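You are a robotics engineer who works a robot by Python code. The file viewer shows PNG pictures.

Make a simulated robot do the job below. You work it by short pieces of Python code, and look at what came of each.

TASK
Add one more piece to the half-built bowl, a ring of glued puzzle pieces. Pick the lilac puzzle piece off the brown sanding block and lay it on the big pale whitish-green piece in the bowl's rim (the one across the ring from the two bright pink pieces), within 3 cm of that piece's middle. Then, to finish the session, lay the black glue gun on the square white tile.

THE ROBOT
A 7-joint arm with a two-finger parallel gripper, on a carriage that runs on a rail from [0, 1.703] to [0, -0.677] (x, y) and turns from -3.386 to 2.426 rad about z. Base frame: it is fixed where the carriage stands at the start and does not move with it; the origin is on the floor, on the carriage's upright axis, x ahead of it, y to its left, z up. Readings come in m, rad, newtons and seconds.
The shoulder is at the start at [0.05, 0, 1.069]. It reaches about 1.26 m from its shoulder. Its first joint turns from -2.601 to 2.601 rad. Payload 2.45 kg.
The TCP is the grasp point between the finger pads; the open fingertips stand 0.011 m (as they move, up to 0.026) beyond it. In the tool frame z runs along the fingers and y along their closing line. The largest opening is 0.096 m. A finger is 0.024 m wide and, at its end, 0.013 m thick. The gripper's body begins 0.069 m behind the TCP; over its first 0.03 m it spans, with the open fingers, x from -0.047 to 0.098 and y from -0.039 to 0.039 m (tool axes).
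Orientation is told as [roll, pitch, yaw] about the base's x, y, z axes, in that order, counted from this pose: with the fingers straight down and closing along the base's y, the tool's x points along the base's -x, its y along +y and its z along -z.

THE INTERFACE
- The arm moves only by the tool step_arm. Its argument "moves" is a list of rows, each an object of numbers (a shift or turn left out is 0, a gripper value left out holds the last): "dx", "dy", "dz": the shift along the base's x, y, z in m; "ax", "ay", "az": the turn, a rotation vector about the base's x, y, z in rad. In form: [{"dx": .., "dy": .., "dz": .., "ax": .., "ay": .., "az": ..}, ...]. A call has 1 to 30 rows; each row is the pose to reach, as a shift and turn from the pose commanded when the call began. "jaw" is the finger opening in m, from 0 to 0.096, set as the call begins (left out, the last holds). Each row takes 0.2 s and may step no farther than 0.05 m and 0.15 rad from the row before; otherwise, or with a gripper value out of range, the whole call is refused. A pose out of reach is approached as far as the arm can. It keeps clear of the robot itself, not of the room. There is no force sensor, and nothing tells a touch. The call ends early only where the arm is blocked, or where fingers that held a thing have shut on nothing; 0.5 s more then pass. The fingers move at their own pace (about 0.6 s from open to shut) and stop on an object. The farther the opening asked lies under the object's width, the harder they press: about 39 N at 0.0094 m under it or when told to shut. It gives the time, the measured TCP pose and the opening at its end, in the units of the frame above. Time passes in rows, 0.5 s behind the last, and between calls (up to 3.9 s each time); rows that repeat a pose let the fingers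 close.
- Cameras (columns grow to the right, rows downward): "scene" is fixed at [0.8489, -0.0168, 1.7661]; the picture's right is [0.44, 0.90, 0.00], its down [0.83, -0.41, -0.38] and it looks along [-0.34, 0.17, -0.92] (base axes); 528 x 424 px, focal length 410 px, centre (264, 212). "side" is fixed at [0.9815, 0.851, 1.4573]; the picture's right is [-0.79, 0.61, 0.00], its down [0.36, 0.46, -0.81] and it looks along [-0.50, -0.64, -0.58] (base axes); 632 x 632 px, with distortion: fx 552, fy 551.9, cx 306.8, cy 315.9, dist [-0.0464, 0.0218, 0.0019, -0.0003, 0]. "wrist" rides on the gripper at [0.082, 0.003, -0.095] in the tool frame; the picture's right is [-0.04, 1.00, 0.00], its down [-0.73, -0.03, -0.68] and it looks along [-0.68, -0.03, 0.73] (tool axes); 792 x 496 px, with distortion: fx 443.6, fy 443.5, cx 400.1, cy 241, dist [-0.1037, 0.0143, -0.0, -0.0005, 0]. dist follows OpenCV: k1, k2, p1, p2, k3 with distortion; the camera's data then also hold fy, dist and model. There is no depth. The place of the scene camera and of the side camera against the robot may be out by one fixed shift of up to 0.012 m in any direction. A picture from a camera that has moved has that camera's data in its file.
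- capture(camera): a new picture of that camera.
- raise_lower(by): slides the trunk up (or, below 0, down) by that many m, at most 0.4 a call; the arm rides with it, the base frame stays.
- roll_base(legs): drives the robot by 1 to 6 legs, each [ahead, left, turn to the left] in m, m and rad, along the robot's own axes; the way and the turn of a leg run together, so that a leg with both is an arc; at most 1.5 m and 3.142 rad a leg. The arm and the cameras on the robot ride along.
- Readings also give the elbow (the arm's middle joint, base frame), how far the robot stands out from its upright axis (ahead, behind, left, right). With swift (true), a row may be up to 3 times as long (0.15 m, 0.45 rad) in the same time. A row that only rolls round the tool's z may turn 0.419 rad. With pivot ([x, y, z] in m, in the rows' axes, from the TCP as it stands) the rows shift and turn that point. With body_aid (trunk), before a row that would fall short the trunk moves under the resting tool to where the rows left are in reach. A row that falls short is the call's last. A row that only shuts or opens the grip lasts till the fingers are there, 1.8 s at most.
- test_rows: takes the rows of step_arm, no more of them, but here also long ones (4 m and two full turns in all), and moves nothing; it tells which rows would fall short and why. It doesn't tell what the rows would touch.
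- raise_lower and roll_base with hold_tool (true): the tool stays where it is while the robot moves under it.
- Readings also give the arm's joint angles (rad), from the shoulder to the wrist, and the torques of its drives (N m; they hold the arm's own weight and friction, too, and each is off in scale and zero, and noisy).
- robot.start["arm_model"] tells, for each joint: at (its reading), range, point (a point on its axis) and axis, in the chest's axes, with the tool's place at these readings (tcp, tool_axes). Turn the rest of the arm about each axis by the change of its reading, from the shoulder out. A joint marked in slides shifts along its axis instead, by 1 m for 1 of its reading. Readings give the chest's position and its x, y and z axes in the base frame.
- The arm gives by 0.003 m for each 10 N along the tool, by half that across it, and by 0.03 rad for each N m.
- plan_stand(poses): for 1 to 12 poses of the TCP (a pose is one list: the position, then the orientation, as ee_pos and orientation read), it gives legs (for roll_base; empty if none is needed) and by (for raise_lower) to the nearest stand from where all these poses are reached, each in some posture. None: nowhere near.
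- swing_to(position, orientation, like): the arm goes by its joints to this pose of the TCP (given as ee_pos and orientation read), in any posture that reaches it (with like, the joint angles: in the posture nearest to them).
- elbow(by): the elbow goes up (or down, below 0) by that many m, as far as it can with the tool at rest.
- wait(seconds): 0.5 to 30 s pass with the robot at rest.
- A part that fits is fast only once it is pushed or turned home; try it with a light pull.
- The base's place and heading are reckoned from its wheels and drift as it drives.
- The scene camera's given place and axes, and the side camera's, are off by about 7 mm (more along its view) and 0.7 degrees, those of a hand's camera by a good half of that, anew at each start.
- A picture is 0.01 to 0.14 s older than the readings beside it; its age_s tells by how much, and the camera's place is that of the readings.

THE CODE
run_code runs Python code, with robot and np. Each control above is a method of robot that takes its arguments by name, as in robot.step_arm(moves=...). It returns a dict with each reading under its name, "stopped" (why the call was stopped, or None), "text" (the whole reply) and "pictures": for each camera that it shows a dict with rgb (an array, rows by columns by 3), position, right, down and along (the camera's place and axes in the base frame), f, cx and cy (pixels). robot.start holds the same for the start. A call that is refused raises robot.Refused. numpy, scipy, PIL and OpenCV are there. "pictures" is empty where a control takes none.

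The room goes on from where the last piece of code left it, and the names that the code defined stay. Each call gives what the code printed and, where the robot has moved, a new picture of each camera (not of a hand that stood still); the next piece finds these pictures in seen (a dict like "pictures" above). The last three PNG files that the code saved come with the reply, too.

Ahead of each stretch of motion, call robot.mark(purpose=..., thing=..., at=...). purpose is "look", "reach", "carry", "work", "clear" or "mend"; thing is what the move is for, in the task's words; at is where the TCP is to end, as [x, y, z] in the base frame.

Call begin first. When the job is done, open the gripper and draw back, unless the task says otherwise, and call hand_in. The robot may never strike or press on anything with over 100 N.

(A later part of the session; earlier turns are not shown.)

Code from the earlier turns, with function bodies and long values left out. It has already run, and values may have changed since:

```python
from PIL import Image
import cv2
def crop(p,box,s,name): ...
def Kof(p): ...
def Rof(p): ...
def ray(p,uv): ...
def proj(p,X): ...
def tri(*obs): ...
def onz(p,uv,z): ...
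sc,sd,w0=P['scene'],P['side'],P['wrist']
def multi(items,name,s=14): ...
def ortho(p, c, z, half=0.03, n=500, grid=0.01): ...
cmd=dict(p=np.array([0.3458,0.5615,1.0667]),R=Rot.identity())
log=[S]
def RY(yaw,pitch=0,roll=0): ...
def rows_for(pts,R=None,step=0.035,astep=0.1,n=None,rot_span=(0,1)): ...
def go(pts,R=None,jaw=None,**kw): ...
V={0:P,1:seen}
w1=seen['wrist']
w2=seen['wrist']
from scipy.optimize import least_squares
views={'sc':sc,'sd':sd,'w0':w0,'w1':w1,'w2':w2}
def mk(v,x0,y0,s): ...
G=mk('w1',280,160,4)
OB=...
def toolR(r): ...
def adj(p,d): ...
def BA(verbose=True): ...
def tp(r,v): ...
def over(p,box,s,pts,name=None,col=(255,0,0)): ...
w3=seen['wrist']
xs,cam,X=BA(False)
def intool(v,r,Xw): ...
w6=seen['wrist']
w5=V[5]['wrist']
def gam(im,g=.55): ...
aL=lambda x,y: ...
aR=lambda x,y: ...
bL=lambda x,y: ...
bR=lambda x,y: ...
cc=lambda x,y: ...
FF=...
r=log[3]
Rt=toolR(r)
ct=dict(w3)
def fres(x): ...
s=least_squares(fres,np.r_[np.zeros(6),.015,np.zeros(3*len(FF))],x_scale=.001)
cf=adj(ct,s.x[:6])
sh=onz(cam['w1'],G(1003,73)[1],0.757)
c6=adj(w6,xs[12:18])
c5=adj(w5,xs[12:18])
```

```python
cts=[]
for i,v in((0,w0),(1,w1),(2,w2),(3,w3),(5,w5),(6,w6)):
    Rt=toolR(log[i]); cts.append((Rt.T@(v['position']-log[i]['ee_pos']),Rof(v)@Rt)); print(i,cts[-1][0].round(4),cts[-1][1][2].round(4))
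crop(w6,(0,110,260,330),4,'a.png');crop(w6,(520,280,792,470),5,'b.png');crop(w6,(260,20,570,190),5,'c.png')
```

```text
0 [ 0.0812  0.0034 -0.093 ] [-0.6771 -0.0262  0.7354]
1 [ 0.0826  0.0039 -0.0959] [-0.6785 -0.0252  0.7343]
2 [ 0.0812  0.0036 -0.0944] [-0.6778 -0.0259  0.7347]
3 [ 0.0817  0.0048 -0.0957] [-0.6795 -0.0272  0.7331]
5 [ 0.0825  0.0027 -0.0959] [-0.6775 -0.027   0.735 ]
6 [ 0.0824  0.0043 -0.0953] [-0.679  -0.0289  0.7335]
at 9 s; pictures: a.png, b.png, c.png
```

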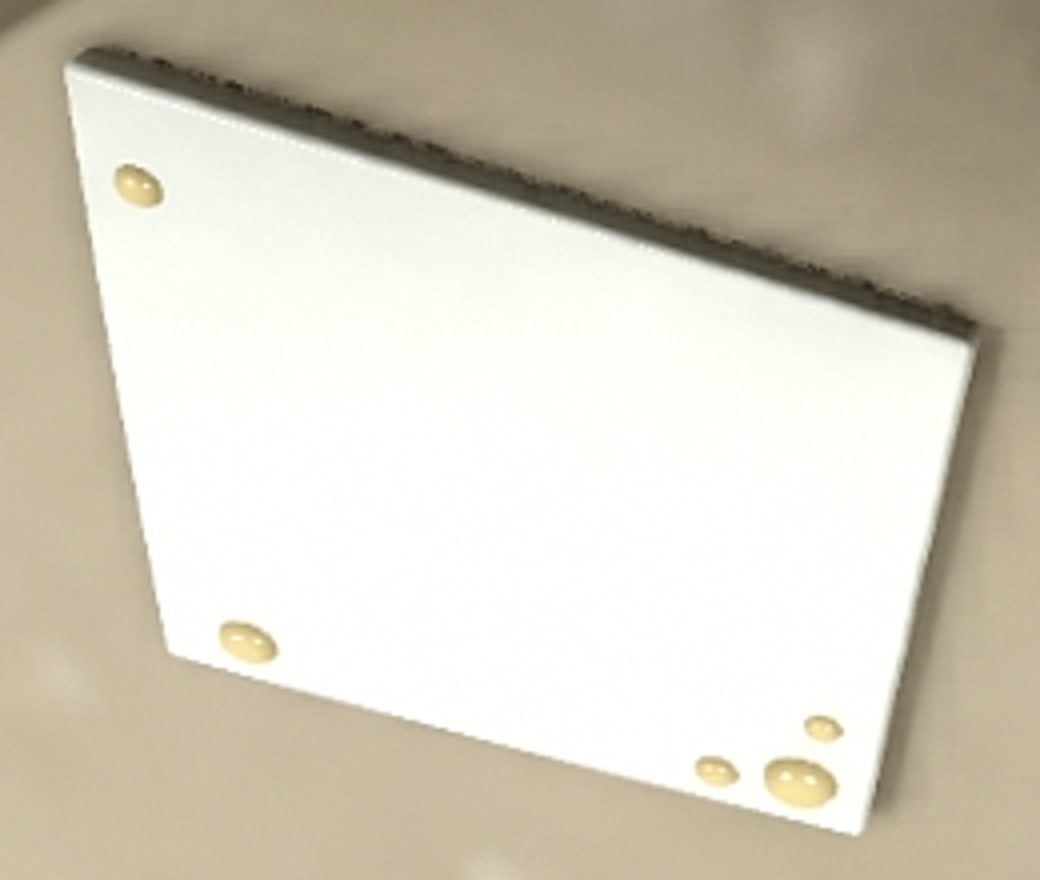

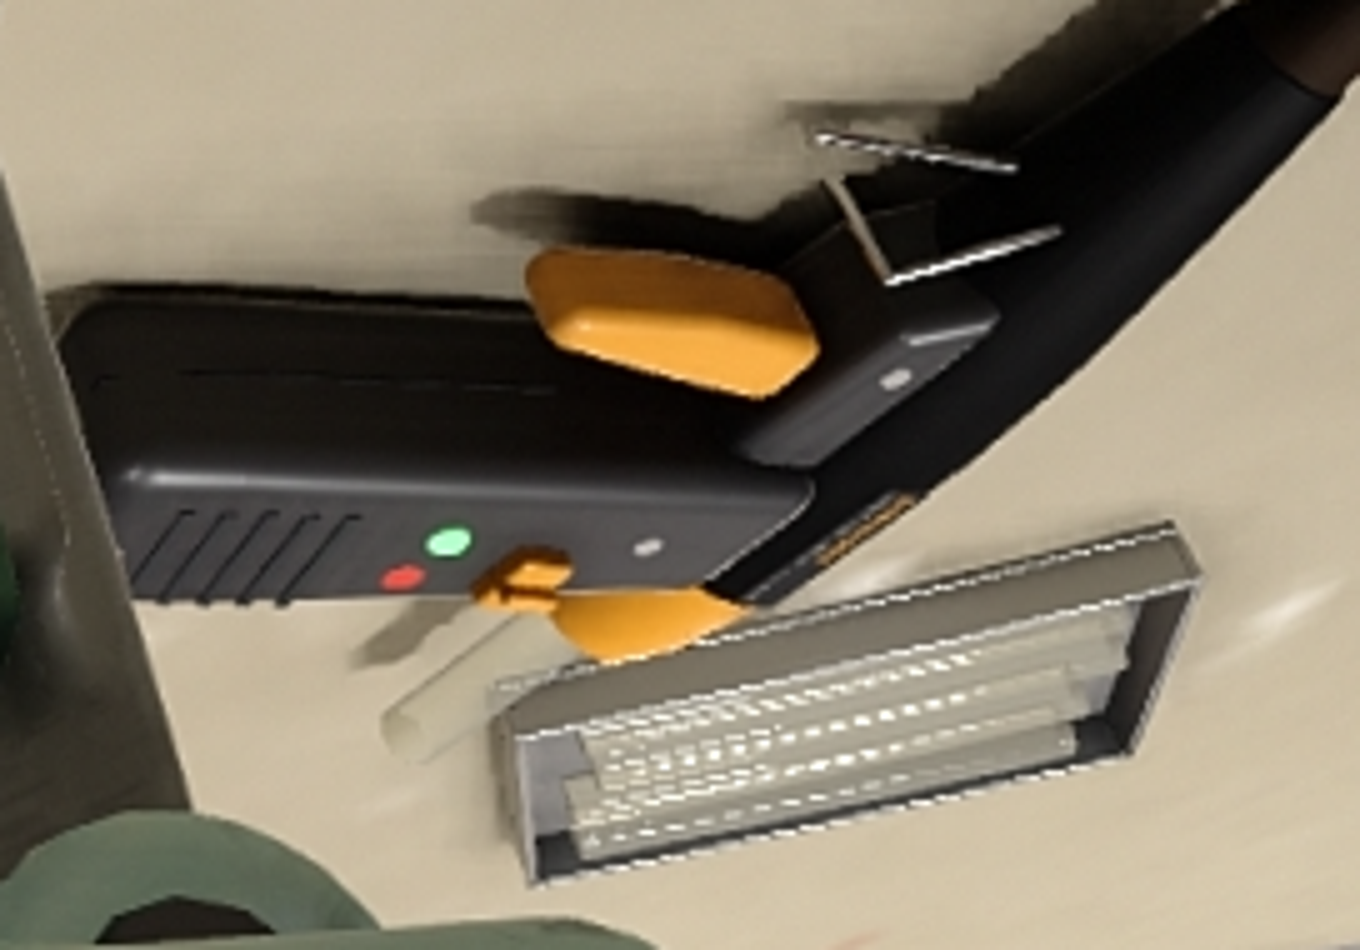

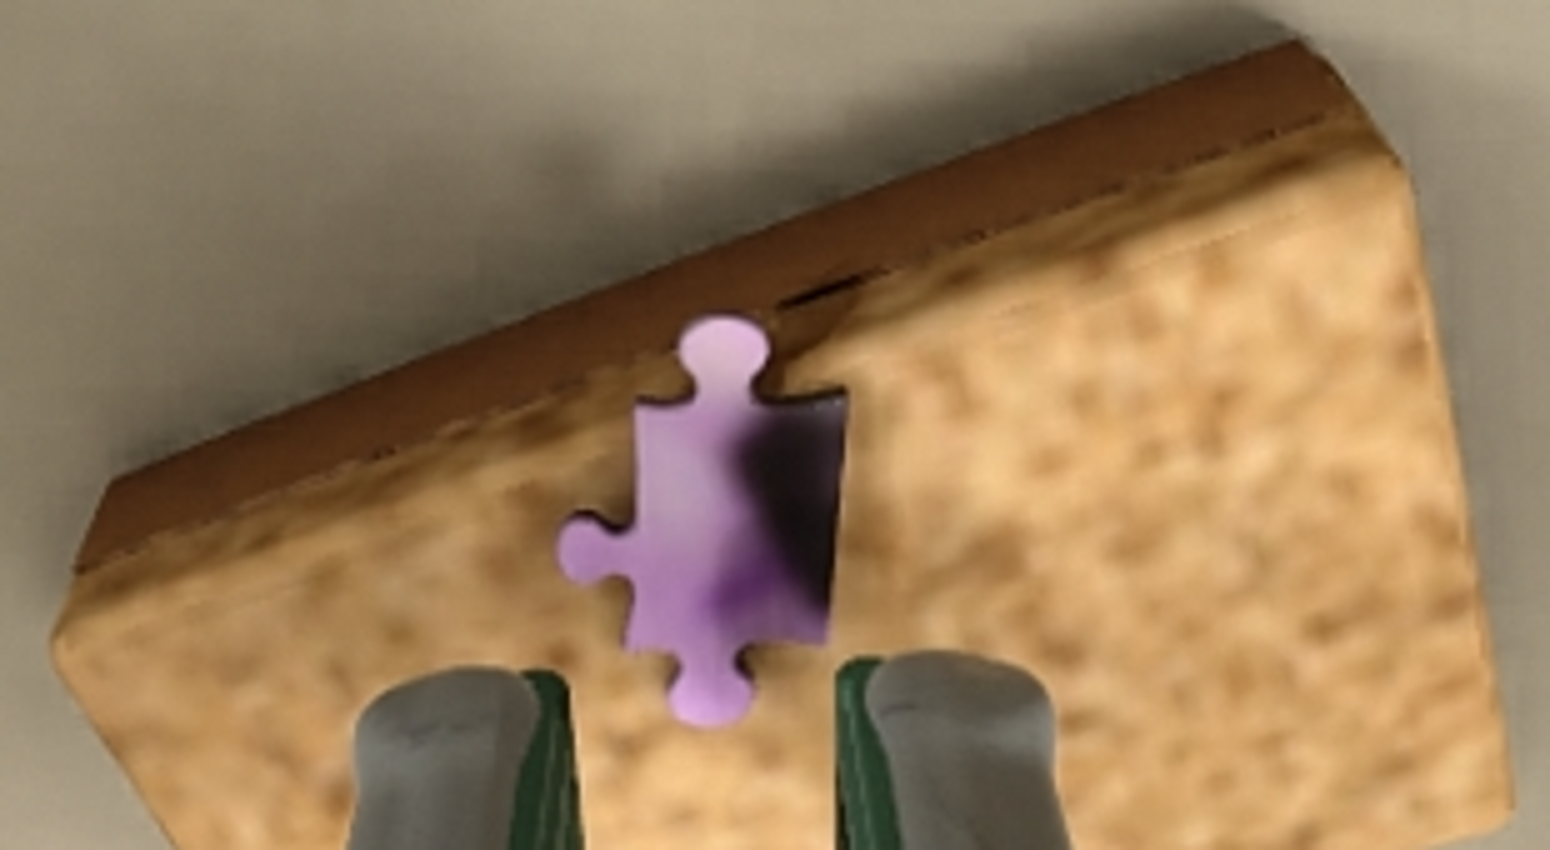

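```python
ctp=np.mean([c[0] for c in cts],0); u,_,vt=np.linalg.svd(np.mean([c[1] for c in cts],0)); ctR=u@vt
ctp=np.array([0.082,0.0034,-0.095])
ct['position']=ctp; ct['right'],ct['down'],ct['along']=ctR
def fuse(v,r):
    q=dict(v);Rt=toolR(r)
    q['position']=(v['position']+r['ee_pos']+Rt@ctp)/2
    u,_,vt=np.linalg.svd(Rof(v)+ctR@Rt.T); q['right'],q['down'],q['along']=u@vt; return q
for n,i,v in(('w0',0,w0),('w1',1,w1),('w2',2,w2),('w3',3,w3),('w5',5,w5),('w6',6,w6)): views[n]=fuse(v,log[i])
N=mk('w6',0,110,4);O=mk('w6',520,280,5);Q=mk('w6',260,20,5)
for k,o in dict(t1=N(65,65),t2=N(975,346),t3=N(860,836),t4=N(168,652),d1=N(139,186),d2=N(248,642),d3=N(800,783),d4=N(823,728),d5=N(716,771),led=O(448,542),red=O(403,578),s1=O(648,547),s2=O(896,378),wi1=O(889,282),
  tr1=O(515,738),tr2=O(1203,576),tr3=O(1134,753),tr4=O(531,887),bb1=Q(112,484),bb2=Q(1298,39)).items(): OB[k].append(o)
def track(a,b,uv,h=9):
    ga,gb=[cv2.cvtColor(np.ascontiguousarray(p['rgb']),cv2.COLOR_RGB2GRAY).astype(np.float32) for p in(a,b)]
    up=lambda g,n:cv2.resize(cv2.getRectSubPix(g,(n,n),uv),None,fx=8,fy=8,interpolation=cv2.INTER_CUBIC)
    m=cv2.matchTemplate(up(gb,2*h+13),up(ga,2*h+1),cv2.TM_CCOEFF_NORMED);_,sc_,_,l=cv2.minMaxLoc(m)
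    return (uv[0]+l[0]/8-6,uv[1]+l[1]/8-6),sc_
for k in('t2','t3','t4','d2','d3','d4','d5','led','red','s1','s2','bb1','bb2','tr2','tr3'):
    uv=[u for v,u in OB[k] if v=='w3'][0]; u2,q=track(w3,w5,uv)
    if q>.9: OB[k].append(('w5',u2))
OB.pop('pc2');OB.pop('pc3')
def BA(show=()):
    names=list(OB); wv=[v for v in views if v[0]=='w']
    X0=np.array([tri(*[(views[v],uv) for v,uv in OB[n]])[0] for n in names])
    n0=18+6*len(wv); nf=1+3*len(FF); fk=list(FF)
    def cams(x):
        c={'sc':adj(sc,x[:6]),'sd':adj(sd,x[6:12])}
        for i,v in enumerate(wv): c[v]=adj(views[v],x[12:18]+x[18+6*i:24+6*i])
        return c
    byv={v:[(i,uv) for i,n in enumerate(names) for vv,uv in OB[n] if vv==v] for v in views}
    def res(x):
        c=cams(x);X=x[n0+nf:].reshape(-1,3);o=[]
        for v,l in byv.items():
            if l: o.append(((proj(c[v],X[[i for i,_ in l]])-np.array([u for _,u in l]))/0.35).ravel())
        cw=adj(ct,x[12:18]);Fp=x[n0+1:n0+nf].reshape(-1,3)
        for (a,b,z),uv in zip(Fp,FF.values()):
            Qq=[(a,-b-.0959/2,z-x[n0]),(a,b+.0959/2,z-x[n0]),(a,-b-.0167/2,z),(a,b+.0167/2,z)]
            o.append(((proj(cw,Qq)-np.array(uv))/.5).ravel())
        o.append([(Fp[1:7,0].mean())/.0003,(Fp[8,2]-.0256)/.0005])
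        o.append(x[:18]/np.r_[[.009]*12,[.003]*3,[.005]*3])
        o.append(x[18:n0]/np.tile(np.r_[[.0005]*3,[.0012]*3],len(wv)))
        for g in(('t1','t2','t3','t4'),('kn1','kn2','kn3','pc1')):
            z=X[[names.index(k) for k in g],2];o.append((z-z.mean())/.0002)
        return np.concatenate(o)
    s=least_squares(res,np.r_[np.zeros(n0),.015,np.zeros(nf-1),X0.ravel()],x_scale=.001)
    X=dict(zip(names,s.x[n0+nf:].reshape(-1,3)))
    print('rms',np.sqrt(np.mean(s.fun**2)),'\n',s.x[:n0].reshape(-1,6).round(4),'\n',s.x[n0].round(4),dict(zip(fk,s.x[n0+1:n0+nf].reshape(-1,3).round(4).tolist())))
    for k in show: print(k,X[k].round(4))
    return s.x,cams(s.x),X
xs,cam,X=BA(('kn1','kn2','kn3','pc1','bb1','bb2','t1','t2','t3','t4','gy','g1','g2','g3','led','s1','s3','tip'))
cT=adj(ct,xs[12:18])
def tcp_from(c):
    Rt=Rof(c).T@Rof(cT); return c['position']-Rt@cT['position']
for n,i in(('w2',2),('w3',3),('w5',5),('w6',6)): print(n,tcp_from(cam[n]).round(4),log[i]['ee_pos'])
zp=X['kn2'][2]
pp={k:onz(cam['w6'],o[1],zp) for k,o in dict(kn1=Q(724,352),kn2=Q(585,550),kn2o=Q(557,550),kn3=Q(711,697),cNR=Q(848,395),cFR=Q(826,643),cNL=Q(636,404),cFL=Q(624,650)).items()}
print(pp)
```

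```text
rms 0.640373097086107 
 [[ 0.0016  0.0088 -0.0076 -0.0011 -0.0045  0.0014]
 [ 0.0038  0.0086  0.0003  0.0044  0.0011 -0.0011]
 [-0.0013 -0.0018 -0.0025 -0.0016 -0.004  -0.0046]
 [ 0.0001 -0.0001 -0.      0.0009  0.     -0.0007]
 [-0.0001  0.0003  0.0003  0.0001 -0.0011  0.001 ]
 [ 0.0001  0.0003  0.0004  0.0001  0.0003  0.001 ]
 [-0.0003 -0.     -0.0002 -0.0001  0.0005 -0.0005]
 [-0.     -0.0001 -0.0003 -0.0008  0.0005 -0.0008]
 [ 0.0001 -0.0003 -0.0002 -0.0001 -0.0005  0.0001]] 
 0.0158 {'cap': [0.0126, 0.0132, -0.0211], 'base_near_out': [0.011, 0.0052, -0.0171], 'base_near_in': [0.0112, 0.0017, -0.0174], 'base_far_in': [-0.0121, 0.0019, -0.0173], 'base_far_out': [-0.0114, 0.005, -0.0178], 'tip_far': [-0.0107, -0.0001, 0.0243], 'tip_near': [0.0118, 0.0002, 0.025], 'notch': [0.0116, 0.0029, 0.0251], 'gray': [0.012, 0.0063, 0.0256]}
kn1 [0.5865 0.1165 0.7916]
kn2 [0.5991 0.1023 0.7916]
kn3 [0.614  0.1075 0.7916]
pc1 [0.6119 0.1176 0.7915]
bb1 [0.5897 0.0591 0.7617]
bb2 [0.5897 0.1653 0.7611]
t1 [ 0.5425 -0.0578  0.7657]
t2 [0.6186 0.0203 0.7656]
t3 [ 0.6962 -0.0563  0.7658]
t4 [ 0.62   -0.1339  0.7657]
gy [0.6491 0.3832 0.7772]
g1 [0.6411 0.4026 0.7766]
g2 [0.6362 0.3783 0.7758]
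g3 [0.6626 0.3822 0.7744]
led [0.8384 0.1778 0.7921]
s1 [0.8538 0.2061 0.7918]
s3 [0.8214 0.1317 0.792 ]
tip [0.7651 0.3126 0.7763]
w2 [0.5943 0.1154 0.8709] [0.5934, 0.1155, 0.8713]
w3 [0.6033 0.1095 0.8188] [0.6031, 0.1092, 0.8183]
w5 [0.6028 0.1093 0.8173] [0.6036, 0.1095, 0.8168]
w6 [0.6032 0.11   0.8462] [0.6035, 0.1094, 0.8461]
{'kn1': array([0.5857, 0.1181, 0.7916]), 'kn2': array([0.5966, 0.1029, 0.7916]), 'kn2o': array([0.5959, 0.1009, 0.7916]), 'kn3': array([0.6122, 0.1071, 0.7916]), 'cNR': array([0.5919, 0.1253, 0.7916]), 'cFR': array([0.6108, 0.1172, 0.7916]), 'cNL': array([0.5871, 0.1108, 0.7916]), 'cFL': array([0.6057, 0.1023, 0.7916])}
at 9 s; pictures: none, as the robot has not moved
```

```python
robot.mark(purpose='mend',thing='lilac puzzle piece',at=[0.5996,0.1122,0.815])
r=go([(0.5998,0.1118,0.830),(0.5994,0.1121,0.815)],RY(-23.1),jaw=0.046,n=5,rot_span=(0,.6))
w=robot.capture(camera='wrist')['pictures']['wrist']; Image.fromarray(gam(over(w,(280,120,520,260),6,[]),.7)).save('a.png')
```

```text
7 cmd [0.5994 0.1121 0.815 ]
t: 10.5
ee_pos: [0.5995, 0.1128, 0.8137]
orientation: [-0.001, -0.004, -0.4]
width: 0.0456
joint angles: [-0.202, 1.503, 0.059, 0.042, -0.002, -1.501, 0.602]
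joint torques: [1.74, 18.95, -3.99, -0.36, -0.16, -0.08, 0.16]
elbow: [0.5009, 0.0916, 1.0368]
joints allow a turn about the tool's z of: [2.269, -3.491]
trunk travel left (down, up): [-0.574, 0.136]
robot x, y, heading: [-0.0022, 0.0018, -0.001]
stands out: [0.648, 0.267, 1.913, 0.887]
chest position: [-0.0004, 0.0001, 1.0691]
chest axes: [[1.0, 0.0, 0.0], [0.0, 1.0, 0.0], [0.0, 0.0, 1.0]]
at 10 s; pictures: scene, wrist, side, a.png
```

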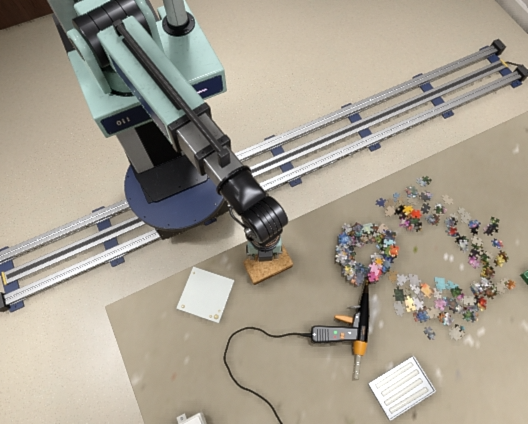

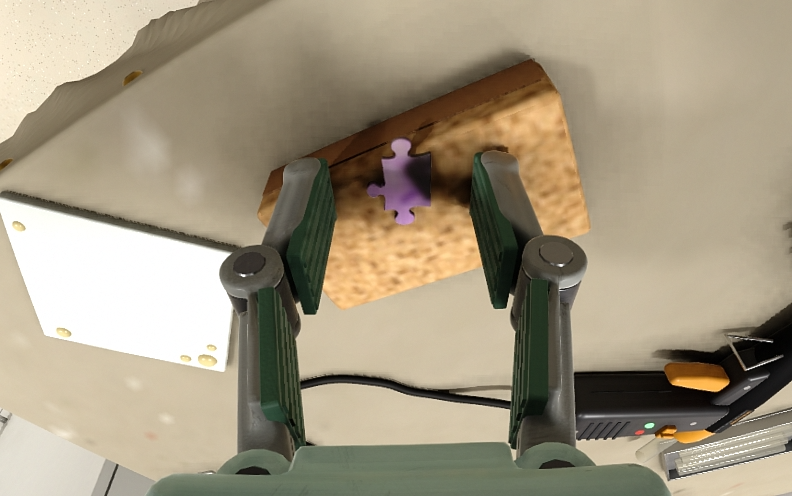

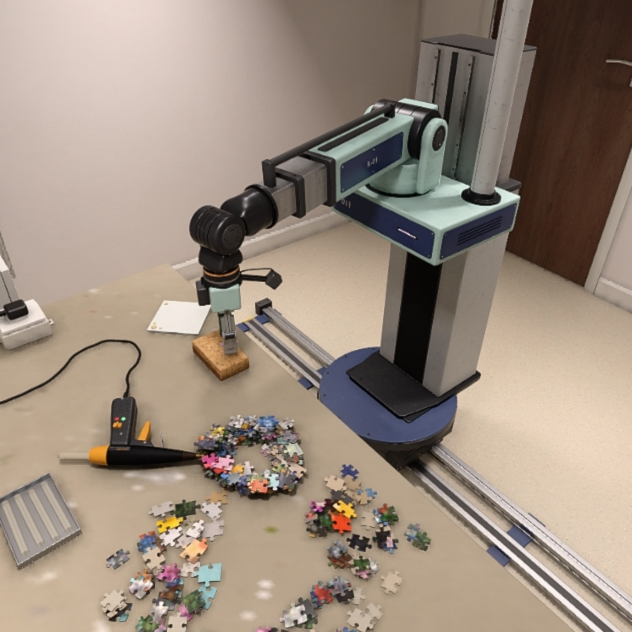

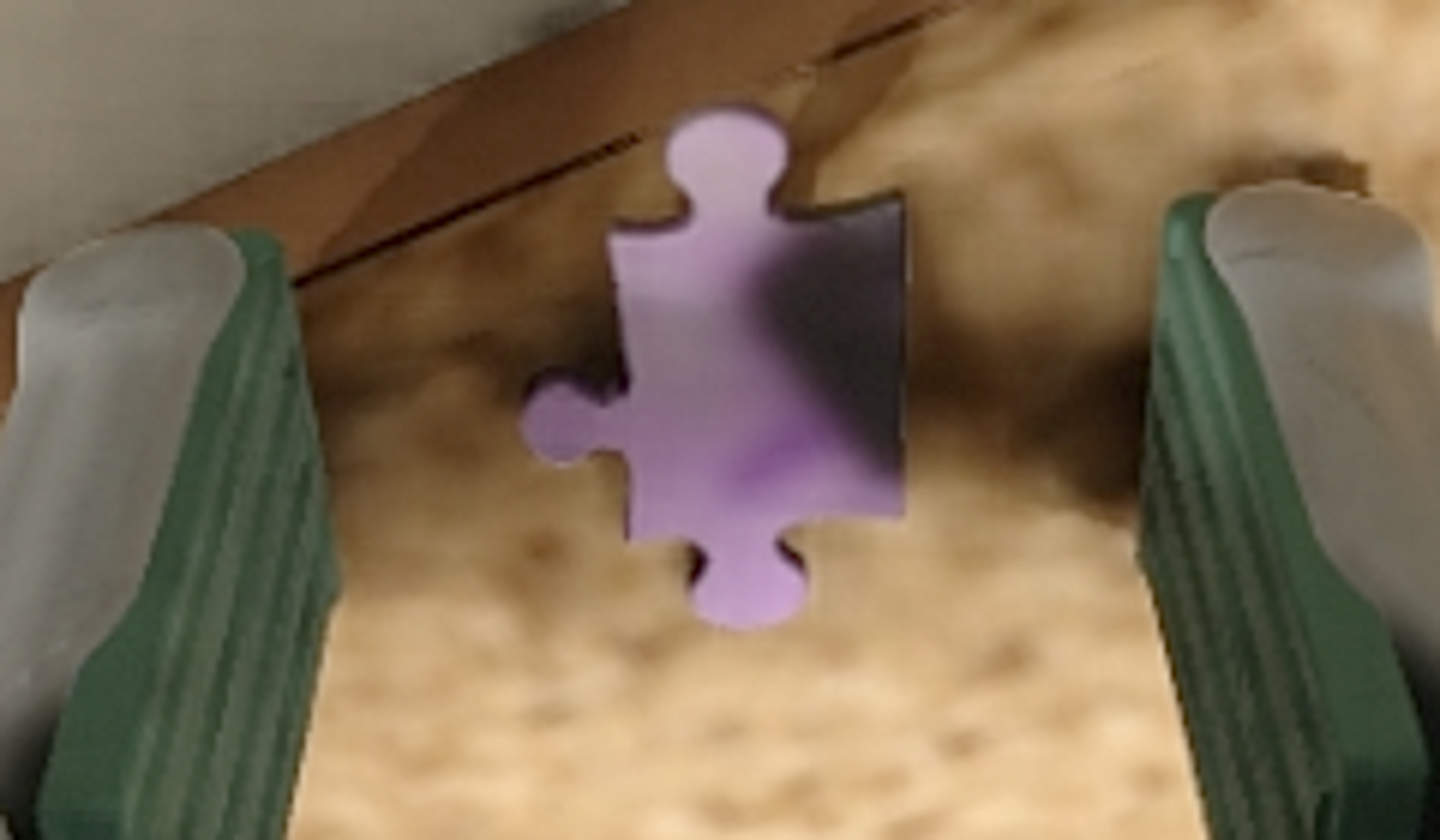

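```python
V[7]=seen
r=robot.step_arm(moves=[{}],jaw=0.027); log.append(r); print(r['width'],r['ee_pos'],r['joint torques'])
w=robot.capture(camera='wrist')['pictures']['wrist']; Image.fromarray(gam(over(w,(280,120,520,260),6,[]),.7)).save('a.png')
```

```text
0.0273 [0.5979, 0.1114, 0.8162] [1.15, 17.81, -2.7, 0.37, -0.13, -0.11, 0.19]
at 11 s; pictures: scene, wrist, side, a.png
```

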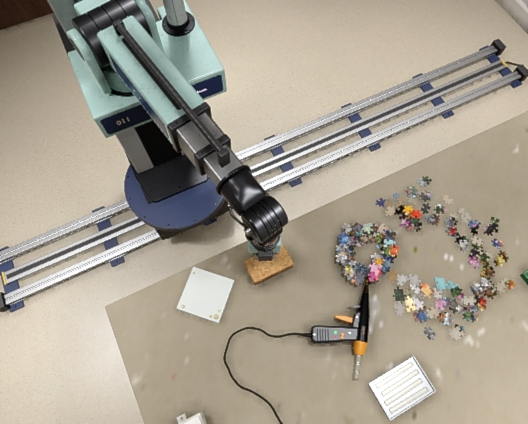

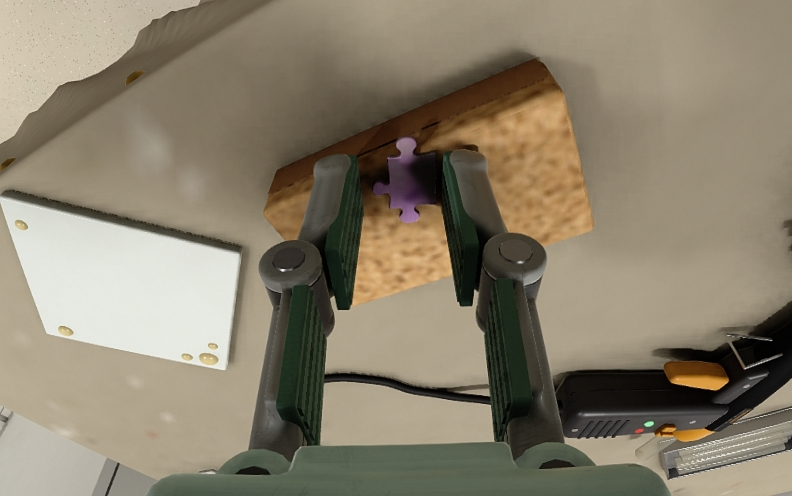

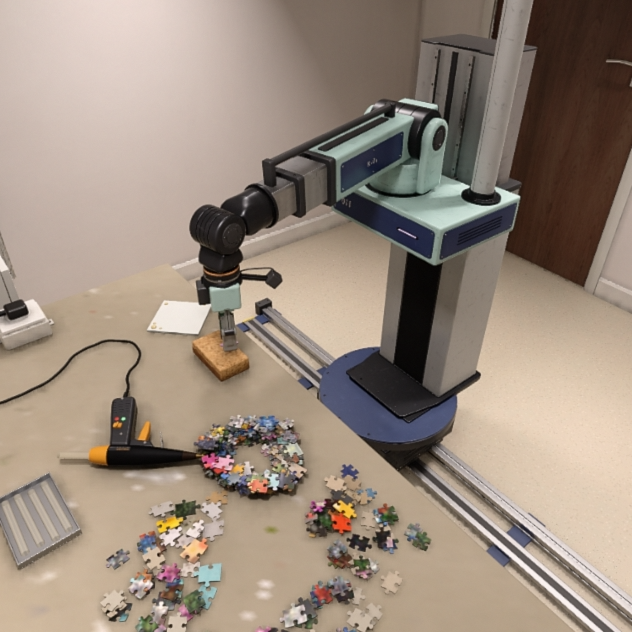

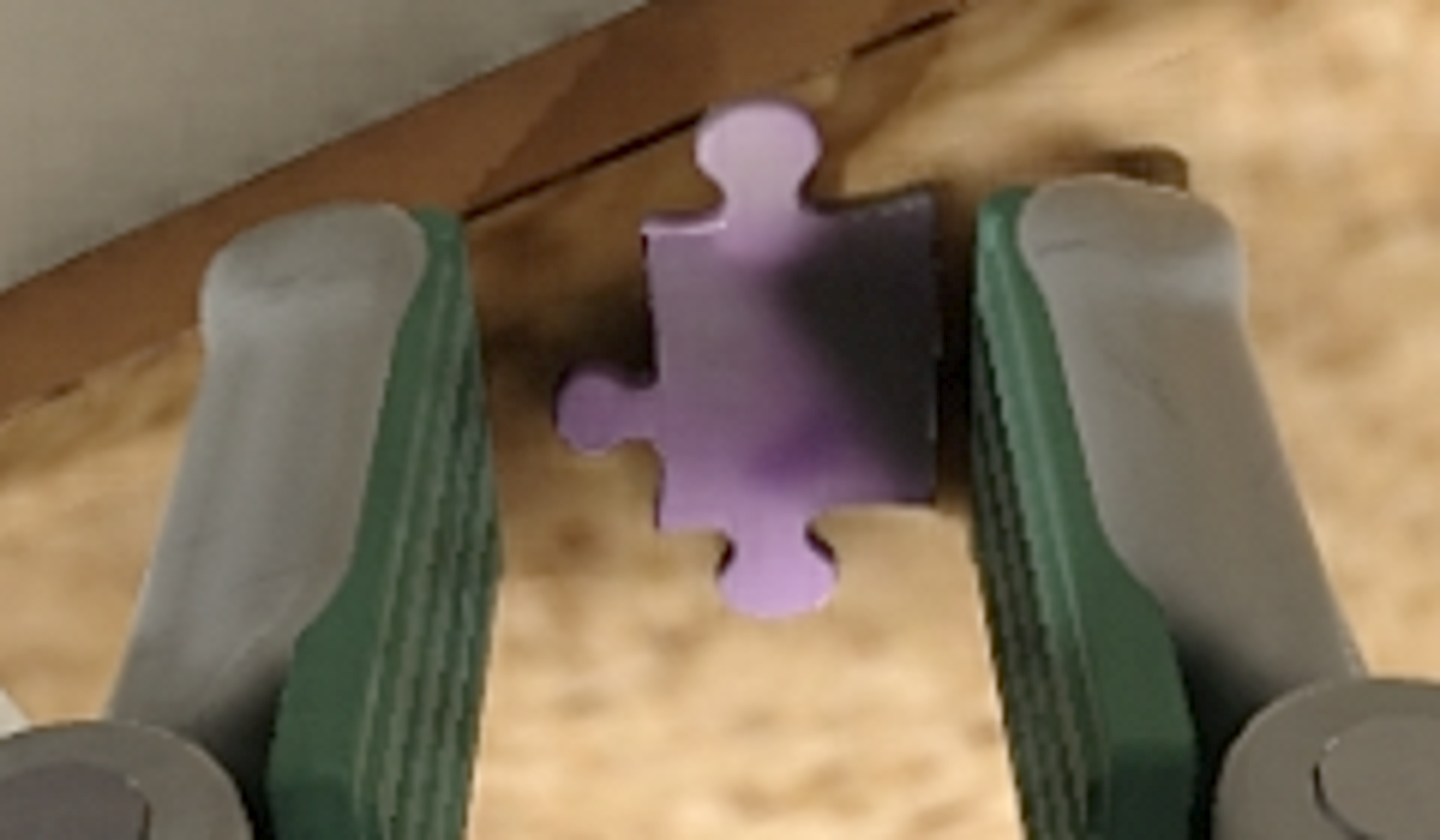

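```python
V[8]=seen
r=robot.step_arm(moves=[{}],jaw=0.0196); log.append(r); print(r['width'],r['ee_pos'],r['joint torques'])
w=robot.capture(camera='wrist')['pictures']['wrist']; Image.fromarray(gam(over(w,(280,120,520,260),6,[]),.7)).save('a.png')
```

```text
0.0202 [0.598, 0.1119, 0.8165] [1.55, 17.14, -3.4, -0.11, -0.23, -0.22, 0.17]
at 12 s; pictures: scene, wrist, side, a.png
```

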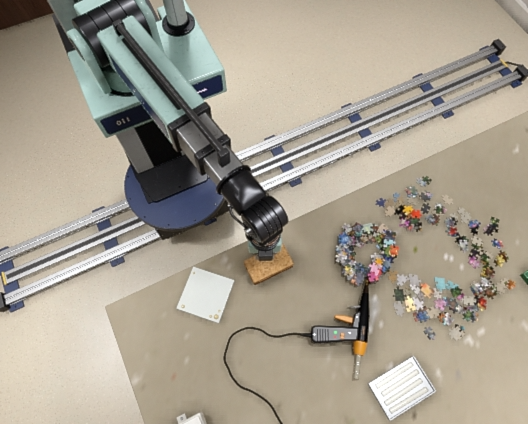

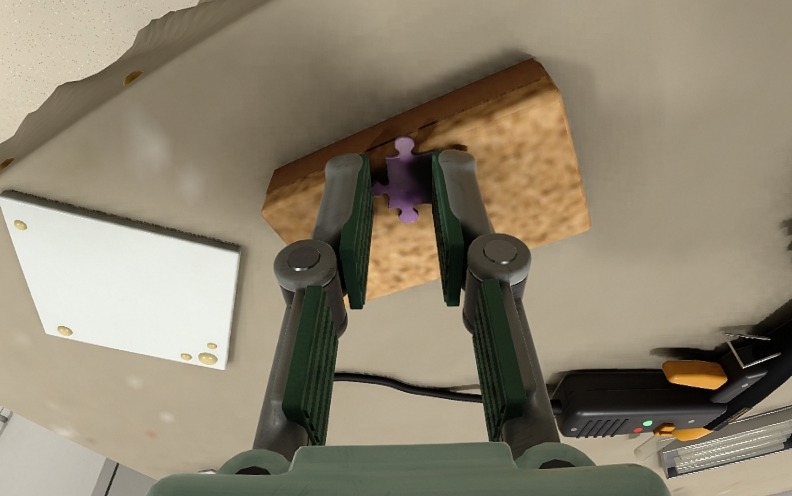

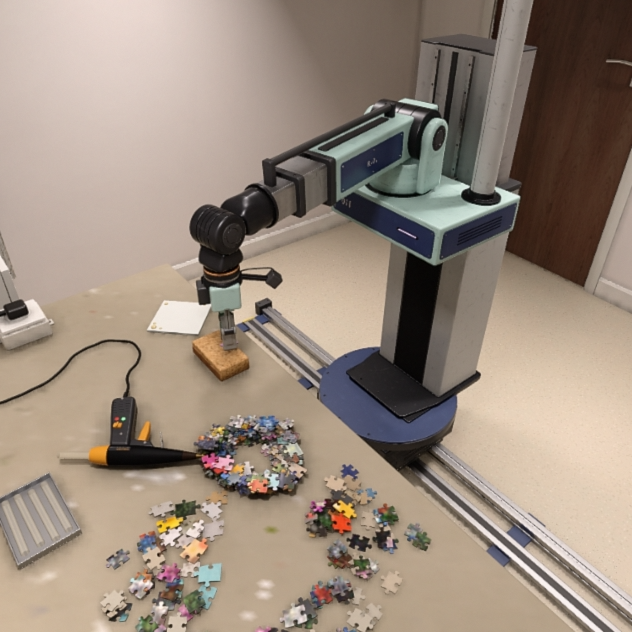

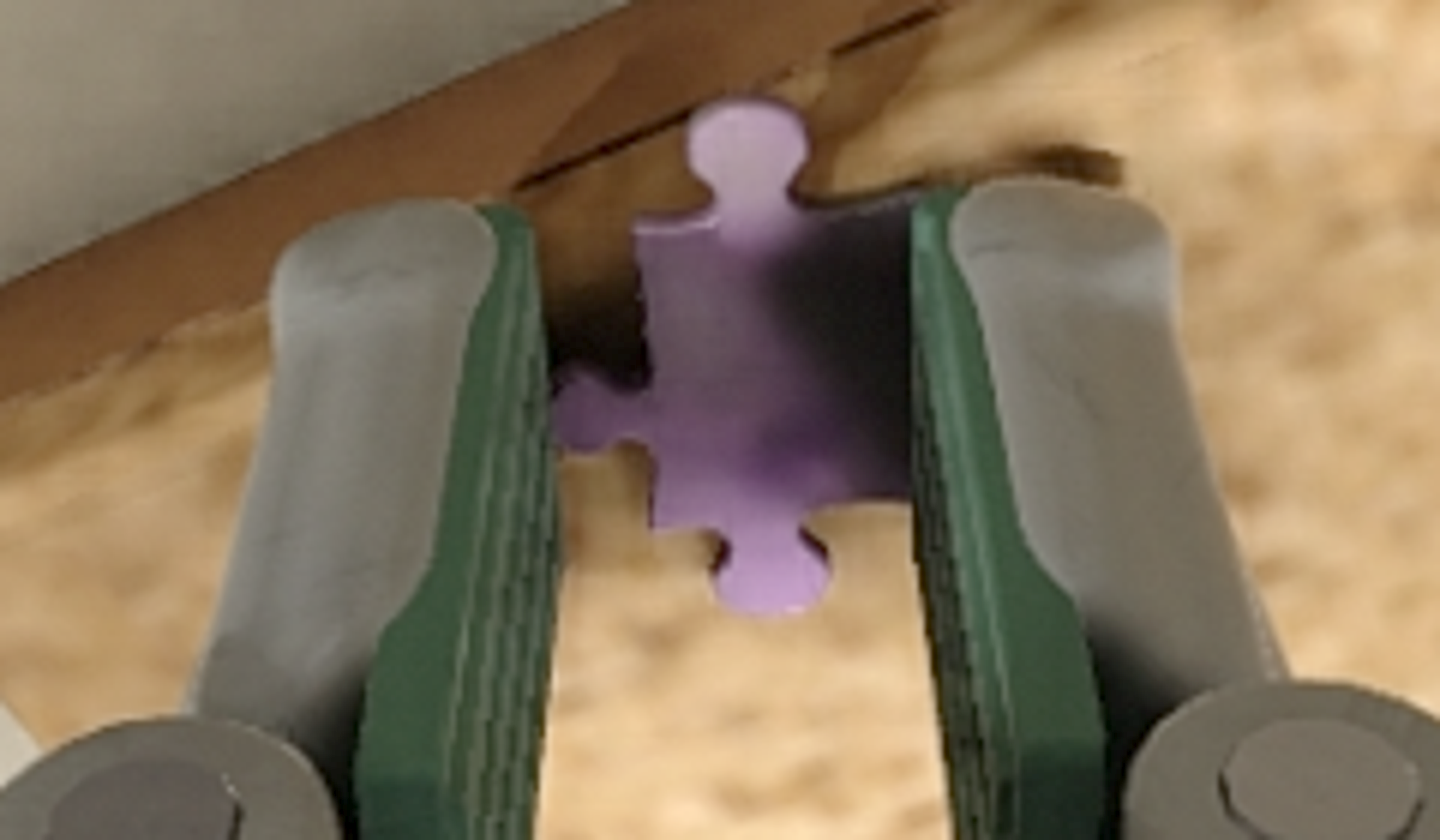

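```python
V[9]=seen
pts=dict(tile=(208,358),tile2=(21,225),t2=(241,247),led=(649,424),blk1=(520,130),blk2=(560,190),blk3=(400,260),blk4=(290,205),blkc=(538,60),kn1=(406,145),kn3=(409,214),body=(408,190))
for a,b in((7,8),(8,9)):
    print(a,b,{k:(np.array(track(V[a]['wrist'],V[b]['wrist'],(float(u[0]),float(u[1])))[0])-u).round(2).tolist() for k,u in pts.items()})
Image.fromarray(gam(np.hstack([over(V[k]['wrist'],(360,130,450,230),9,[]) for k in(8,9)]),.45)).save('a.png')
```

```text
7 8 {'tile': [1.25, -1.5], 'tile2': [2.62, -1.12], 't2': [-6.0, -5.75], 'led': [-0.38, -1.62], 'blk1': [4.38, -0.75], 'blk2': [3.88, -1.38], 'blk3': [4.62, -1.88], 'blk4': [2.0, 5.75], 'blkc': [4.12, -0.75], 'kn1': [5.25, -1.5], 'kn3': [5.0, -1.5], 'body': [5.38, -0.38]}
8 9 {'tile': [-0.88, -0.25], 'tile2': [-0.88, 0.0], 't2': [-1.0, -0.25], 'led': [-1.38, -0.75], 'blk1': [-3.12, -0.38], 'blk2': [-2.88, -0.5], 'blk3': [-2.25, -0.38], 'blk4': [-2.62, -0.12], 'blkc': [-3.12, -0.25], 'kn1': [-1.75, -0.12], 'kn3': [-0.88, 0.0], 'body': [-1.38, -0.5]}
at 12 s; pictures: a.png
```

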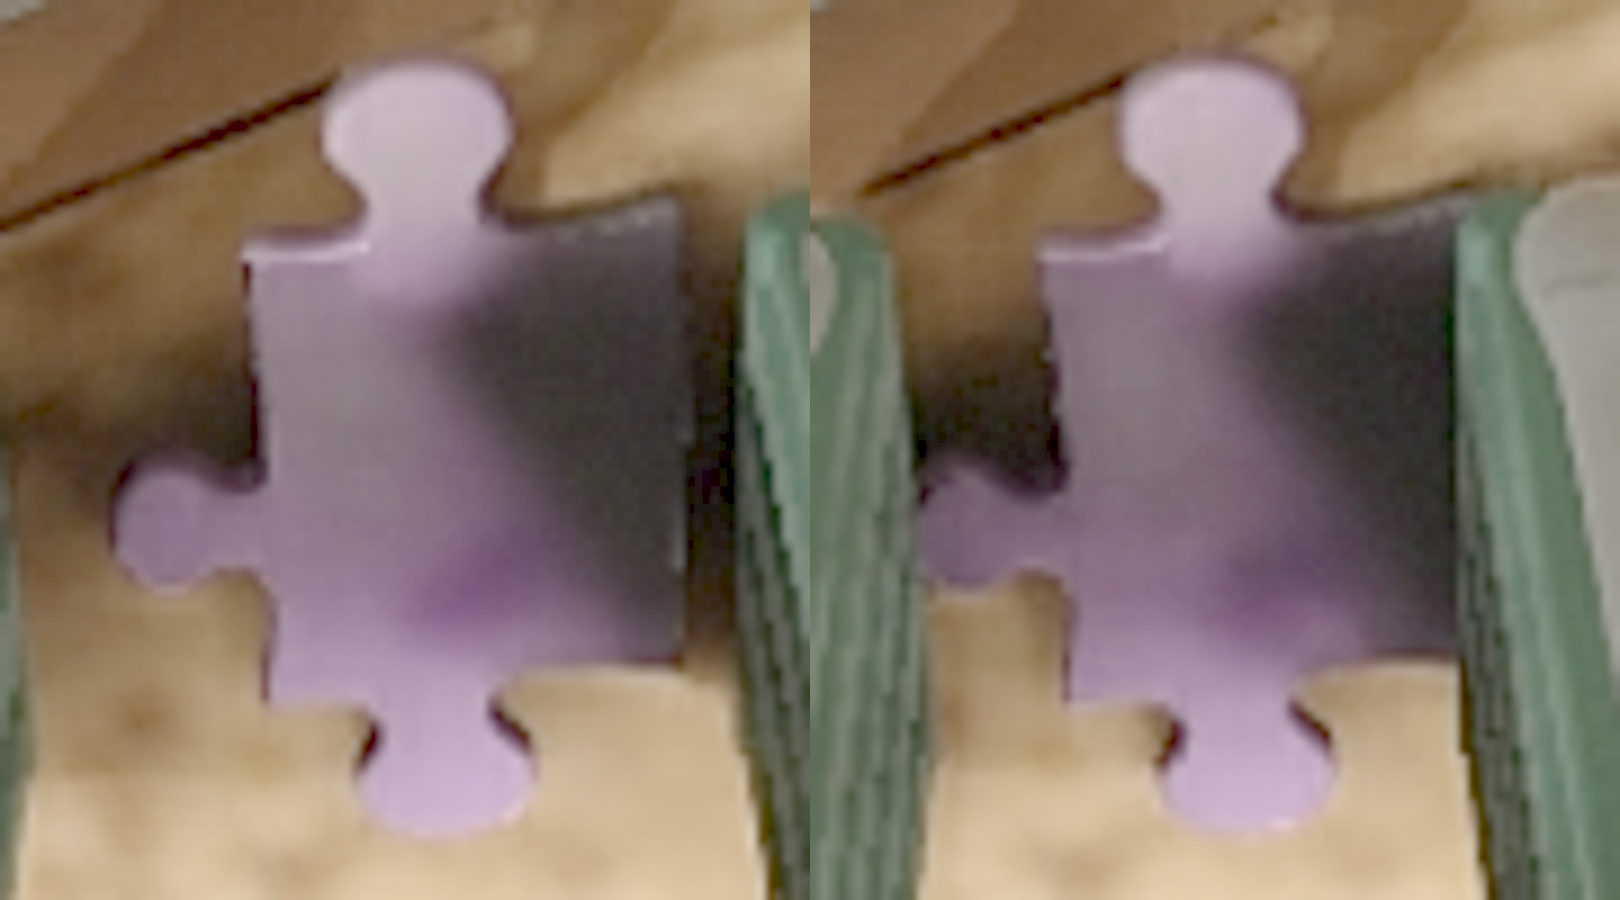

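```python
robot.mark(purpose='carry',thing='lilac puzzle piece',at=[0.649,0.385,0.805])
r=robot.step_arm(moves=[dict(dz=d) for d in(0.002,0.005,0.010,0.016)]); cmd['p']=cmd['p']+[0,0,0.016]; log.append(r); print(r['text'])
w=robot.capture(camera='wrist')['pictures']['wrist']; Image.fromarray(gam(over(w,(280,100,520,260),6,[]),.7)).save('a.png')
for u in((404.,145.),(408.,214.)): print(track(V[9]['wrist'],w,u))
```

```text
t: 13.0
ee_pos: [0.5993, 0.1121, 0.8294]
orientation: [-0.001, -0.004, -0.4]
width: 0.0193
joint angles: [-0.204, 1.531, 0.059, 0.042, -0.002, -1.527, 0.604]
joint torques: [2.09, 20.37, -3.29, -0.01, -0.18, -0.22, 0.17]
elbow: [0.4984, 0.0934, 1.0512]
joints allow a turn about the tool's z of: [2.269, -3.491]
trunk travel left (down, up): [-0.574, 0.136]
robot x, y, heading: [-0.0022, 0.0018, -0.001]
stands out: [0.648, 0.267, 1.913, 0.887]
chest position: [-0.0004, 0.0001, 1.0691]
chest axes: [[1.0, 0.0, 0.0], [0.0, 1.0, 0.0], [0.0, 0.0, 1.0]]
((398.0, 151.0), 0.35454225540161133)
((402.0, 208.0), 0.5987319350242615)
at 13 s; pictures: scene, wrist, side, a.png
```

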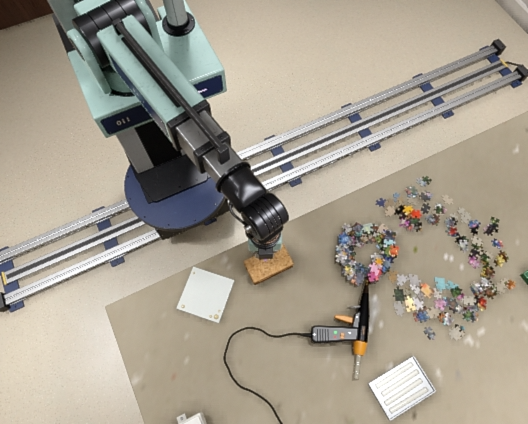

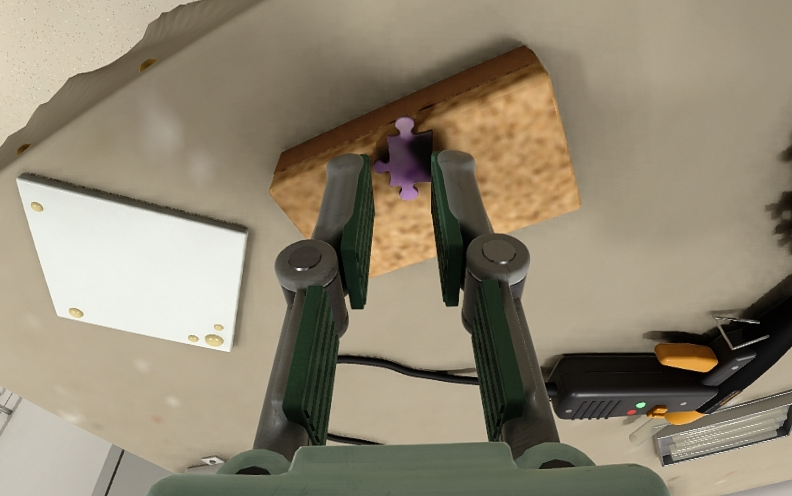

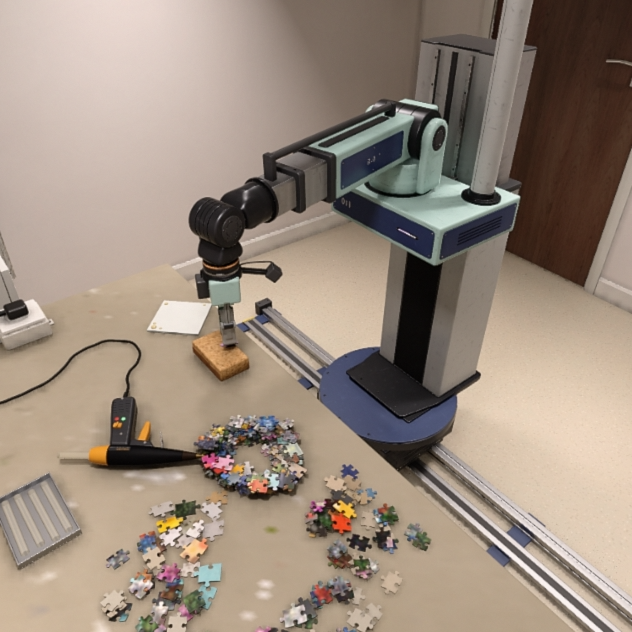

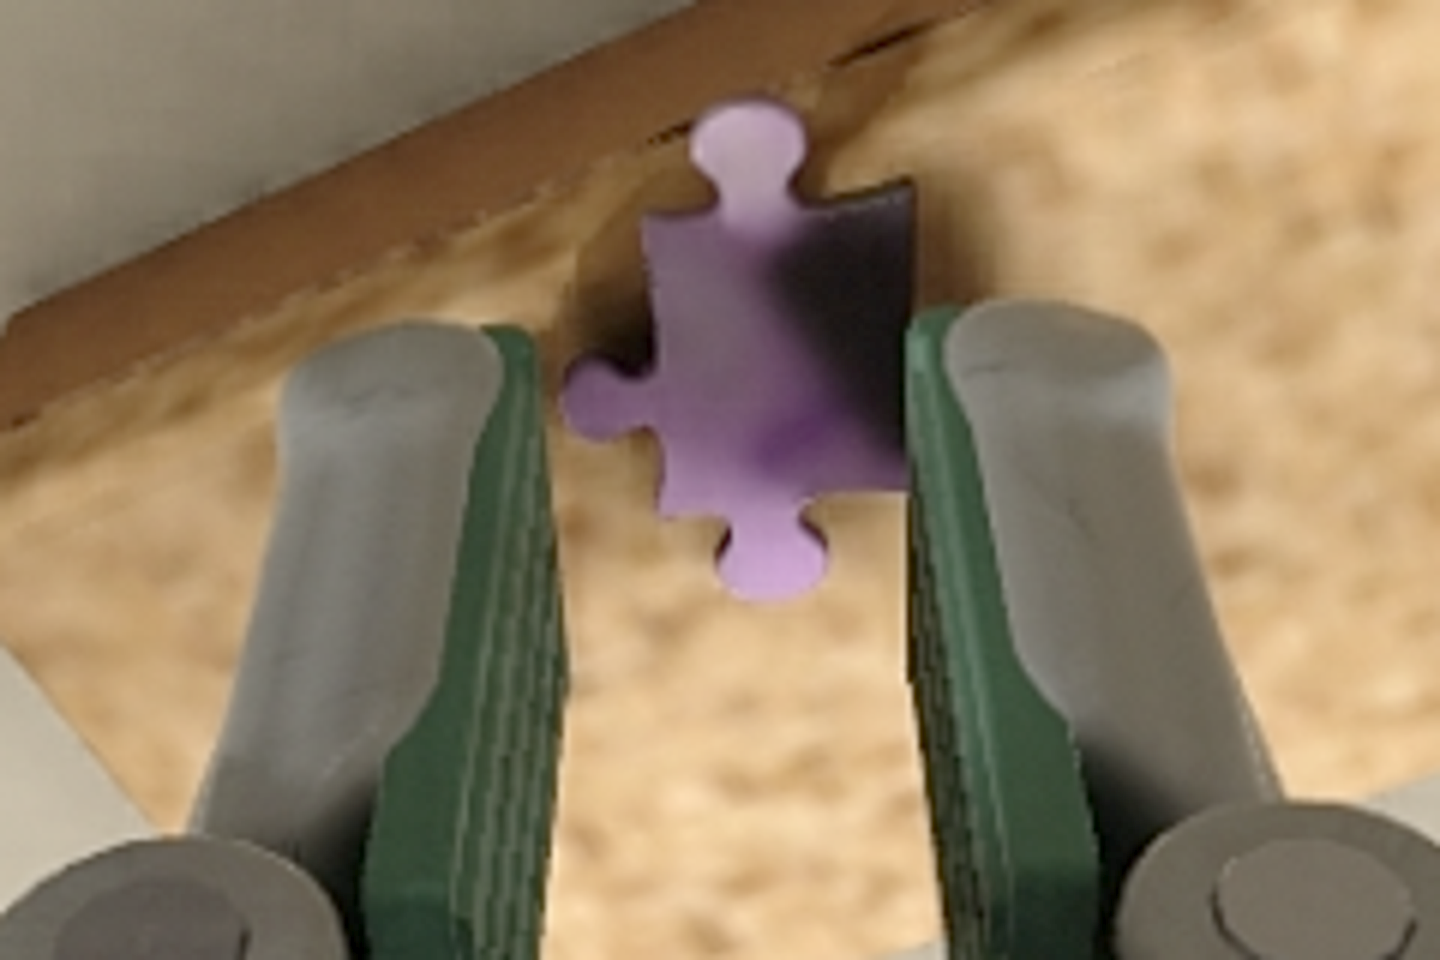

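```python
V[10]=seen
robot.mark(purpose='mend',thing='lilac puzzle piece',at=[0.5994,0.1121,0.815])
r=go([(0.5994,0.1122,0.815)],jaw=0.025,n=3)
wa=robot.capture(camera='wrist')['pictures']['wrist']
r=robot.step_arm(moves=[{}],jaw=0.013); log.append(r); print(r['width'],r['ee_pos'],r['joint torques'])
w=robot.capture(camera='wrist')['pictures']['wrist']
Image.fromarray(gam(np.hstack([over(k,(355,125,455,235),8,[]) for k in(wa,w)]),.5)).save('a.png')
```

```text
11 cmd [0.5994 0.1122 0.815 ]
t: 14.1
ee_pos: [0.5992, 0.1134, 0.8161]
orientation: [-0.001, -0.004, -0.4]
width: 0.0251
joint angles: [-0.202, 1.506, 0.059, 0.042, -0.002, -1.503, 0.602]
joint torques: [1.87, 17.14, -3.6, 0.21, -0.24, 0.03, 0.14]
elbow: [0.4972, 0.0916, 1.0393]
joints allow a turn about the tool's z of: [2.269, -3.491]
trunk travel left (down, up): [-0.574, 0.136]
robot x, y, heading: [-0.0022, 0.0018, -0.001]
stands out: [0.648, 0.267, 1.913, 0.887]
chest position: [-0.0006, 0.0001, 1.0692]
chest axes: [[1.0, 0.0, 0.0002], [0.0, 1.0, 0.0], [-0.0002, 0.0, 1.0]]
0.0128 [0.5984, 0.1124, 0.8172] [0.79, 15.89, -2.08, 1.1, 0.21, 0.07, 0.19]
at 15 s; pictures: scene, wrist, side, a.png
```

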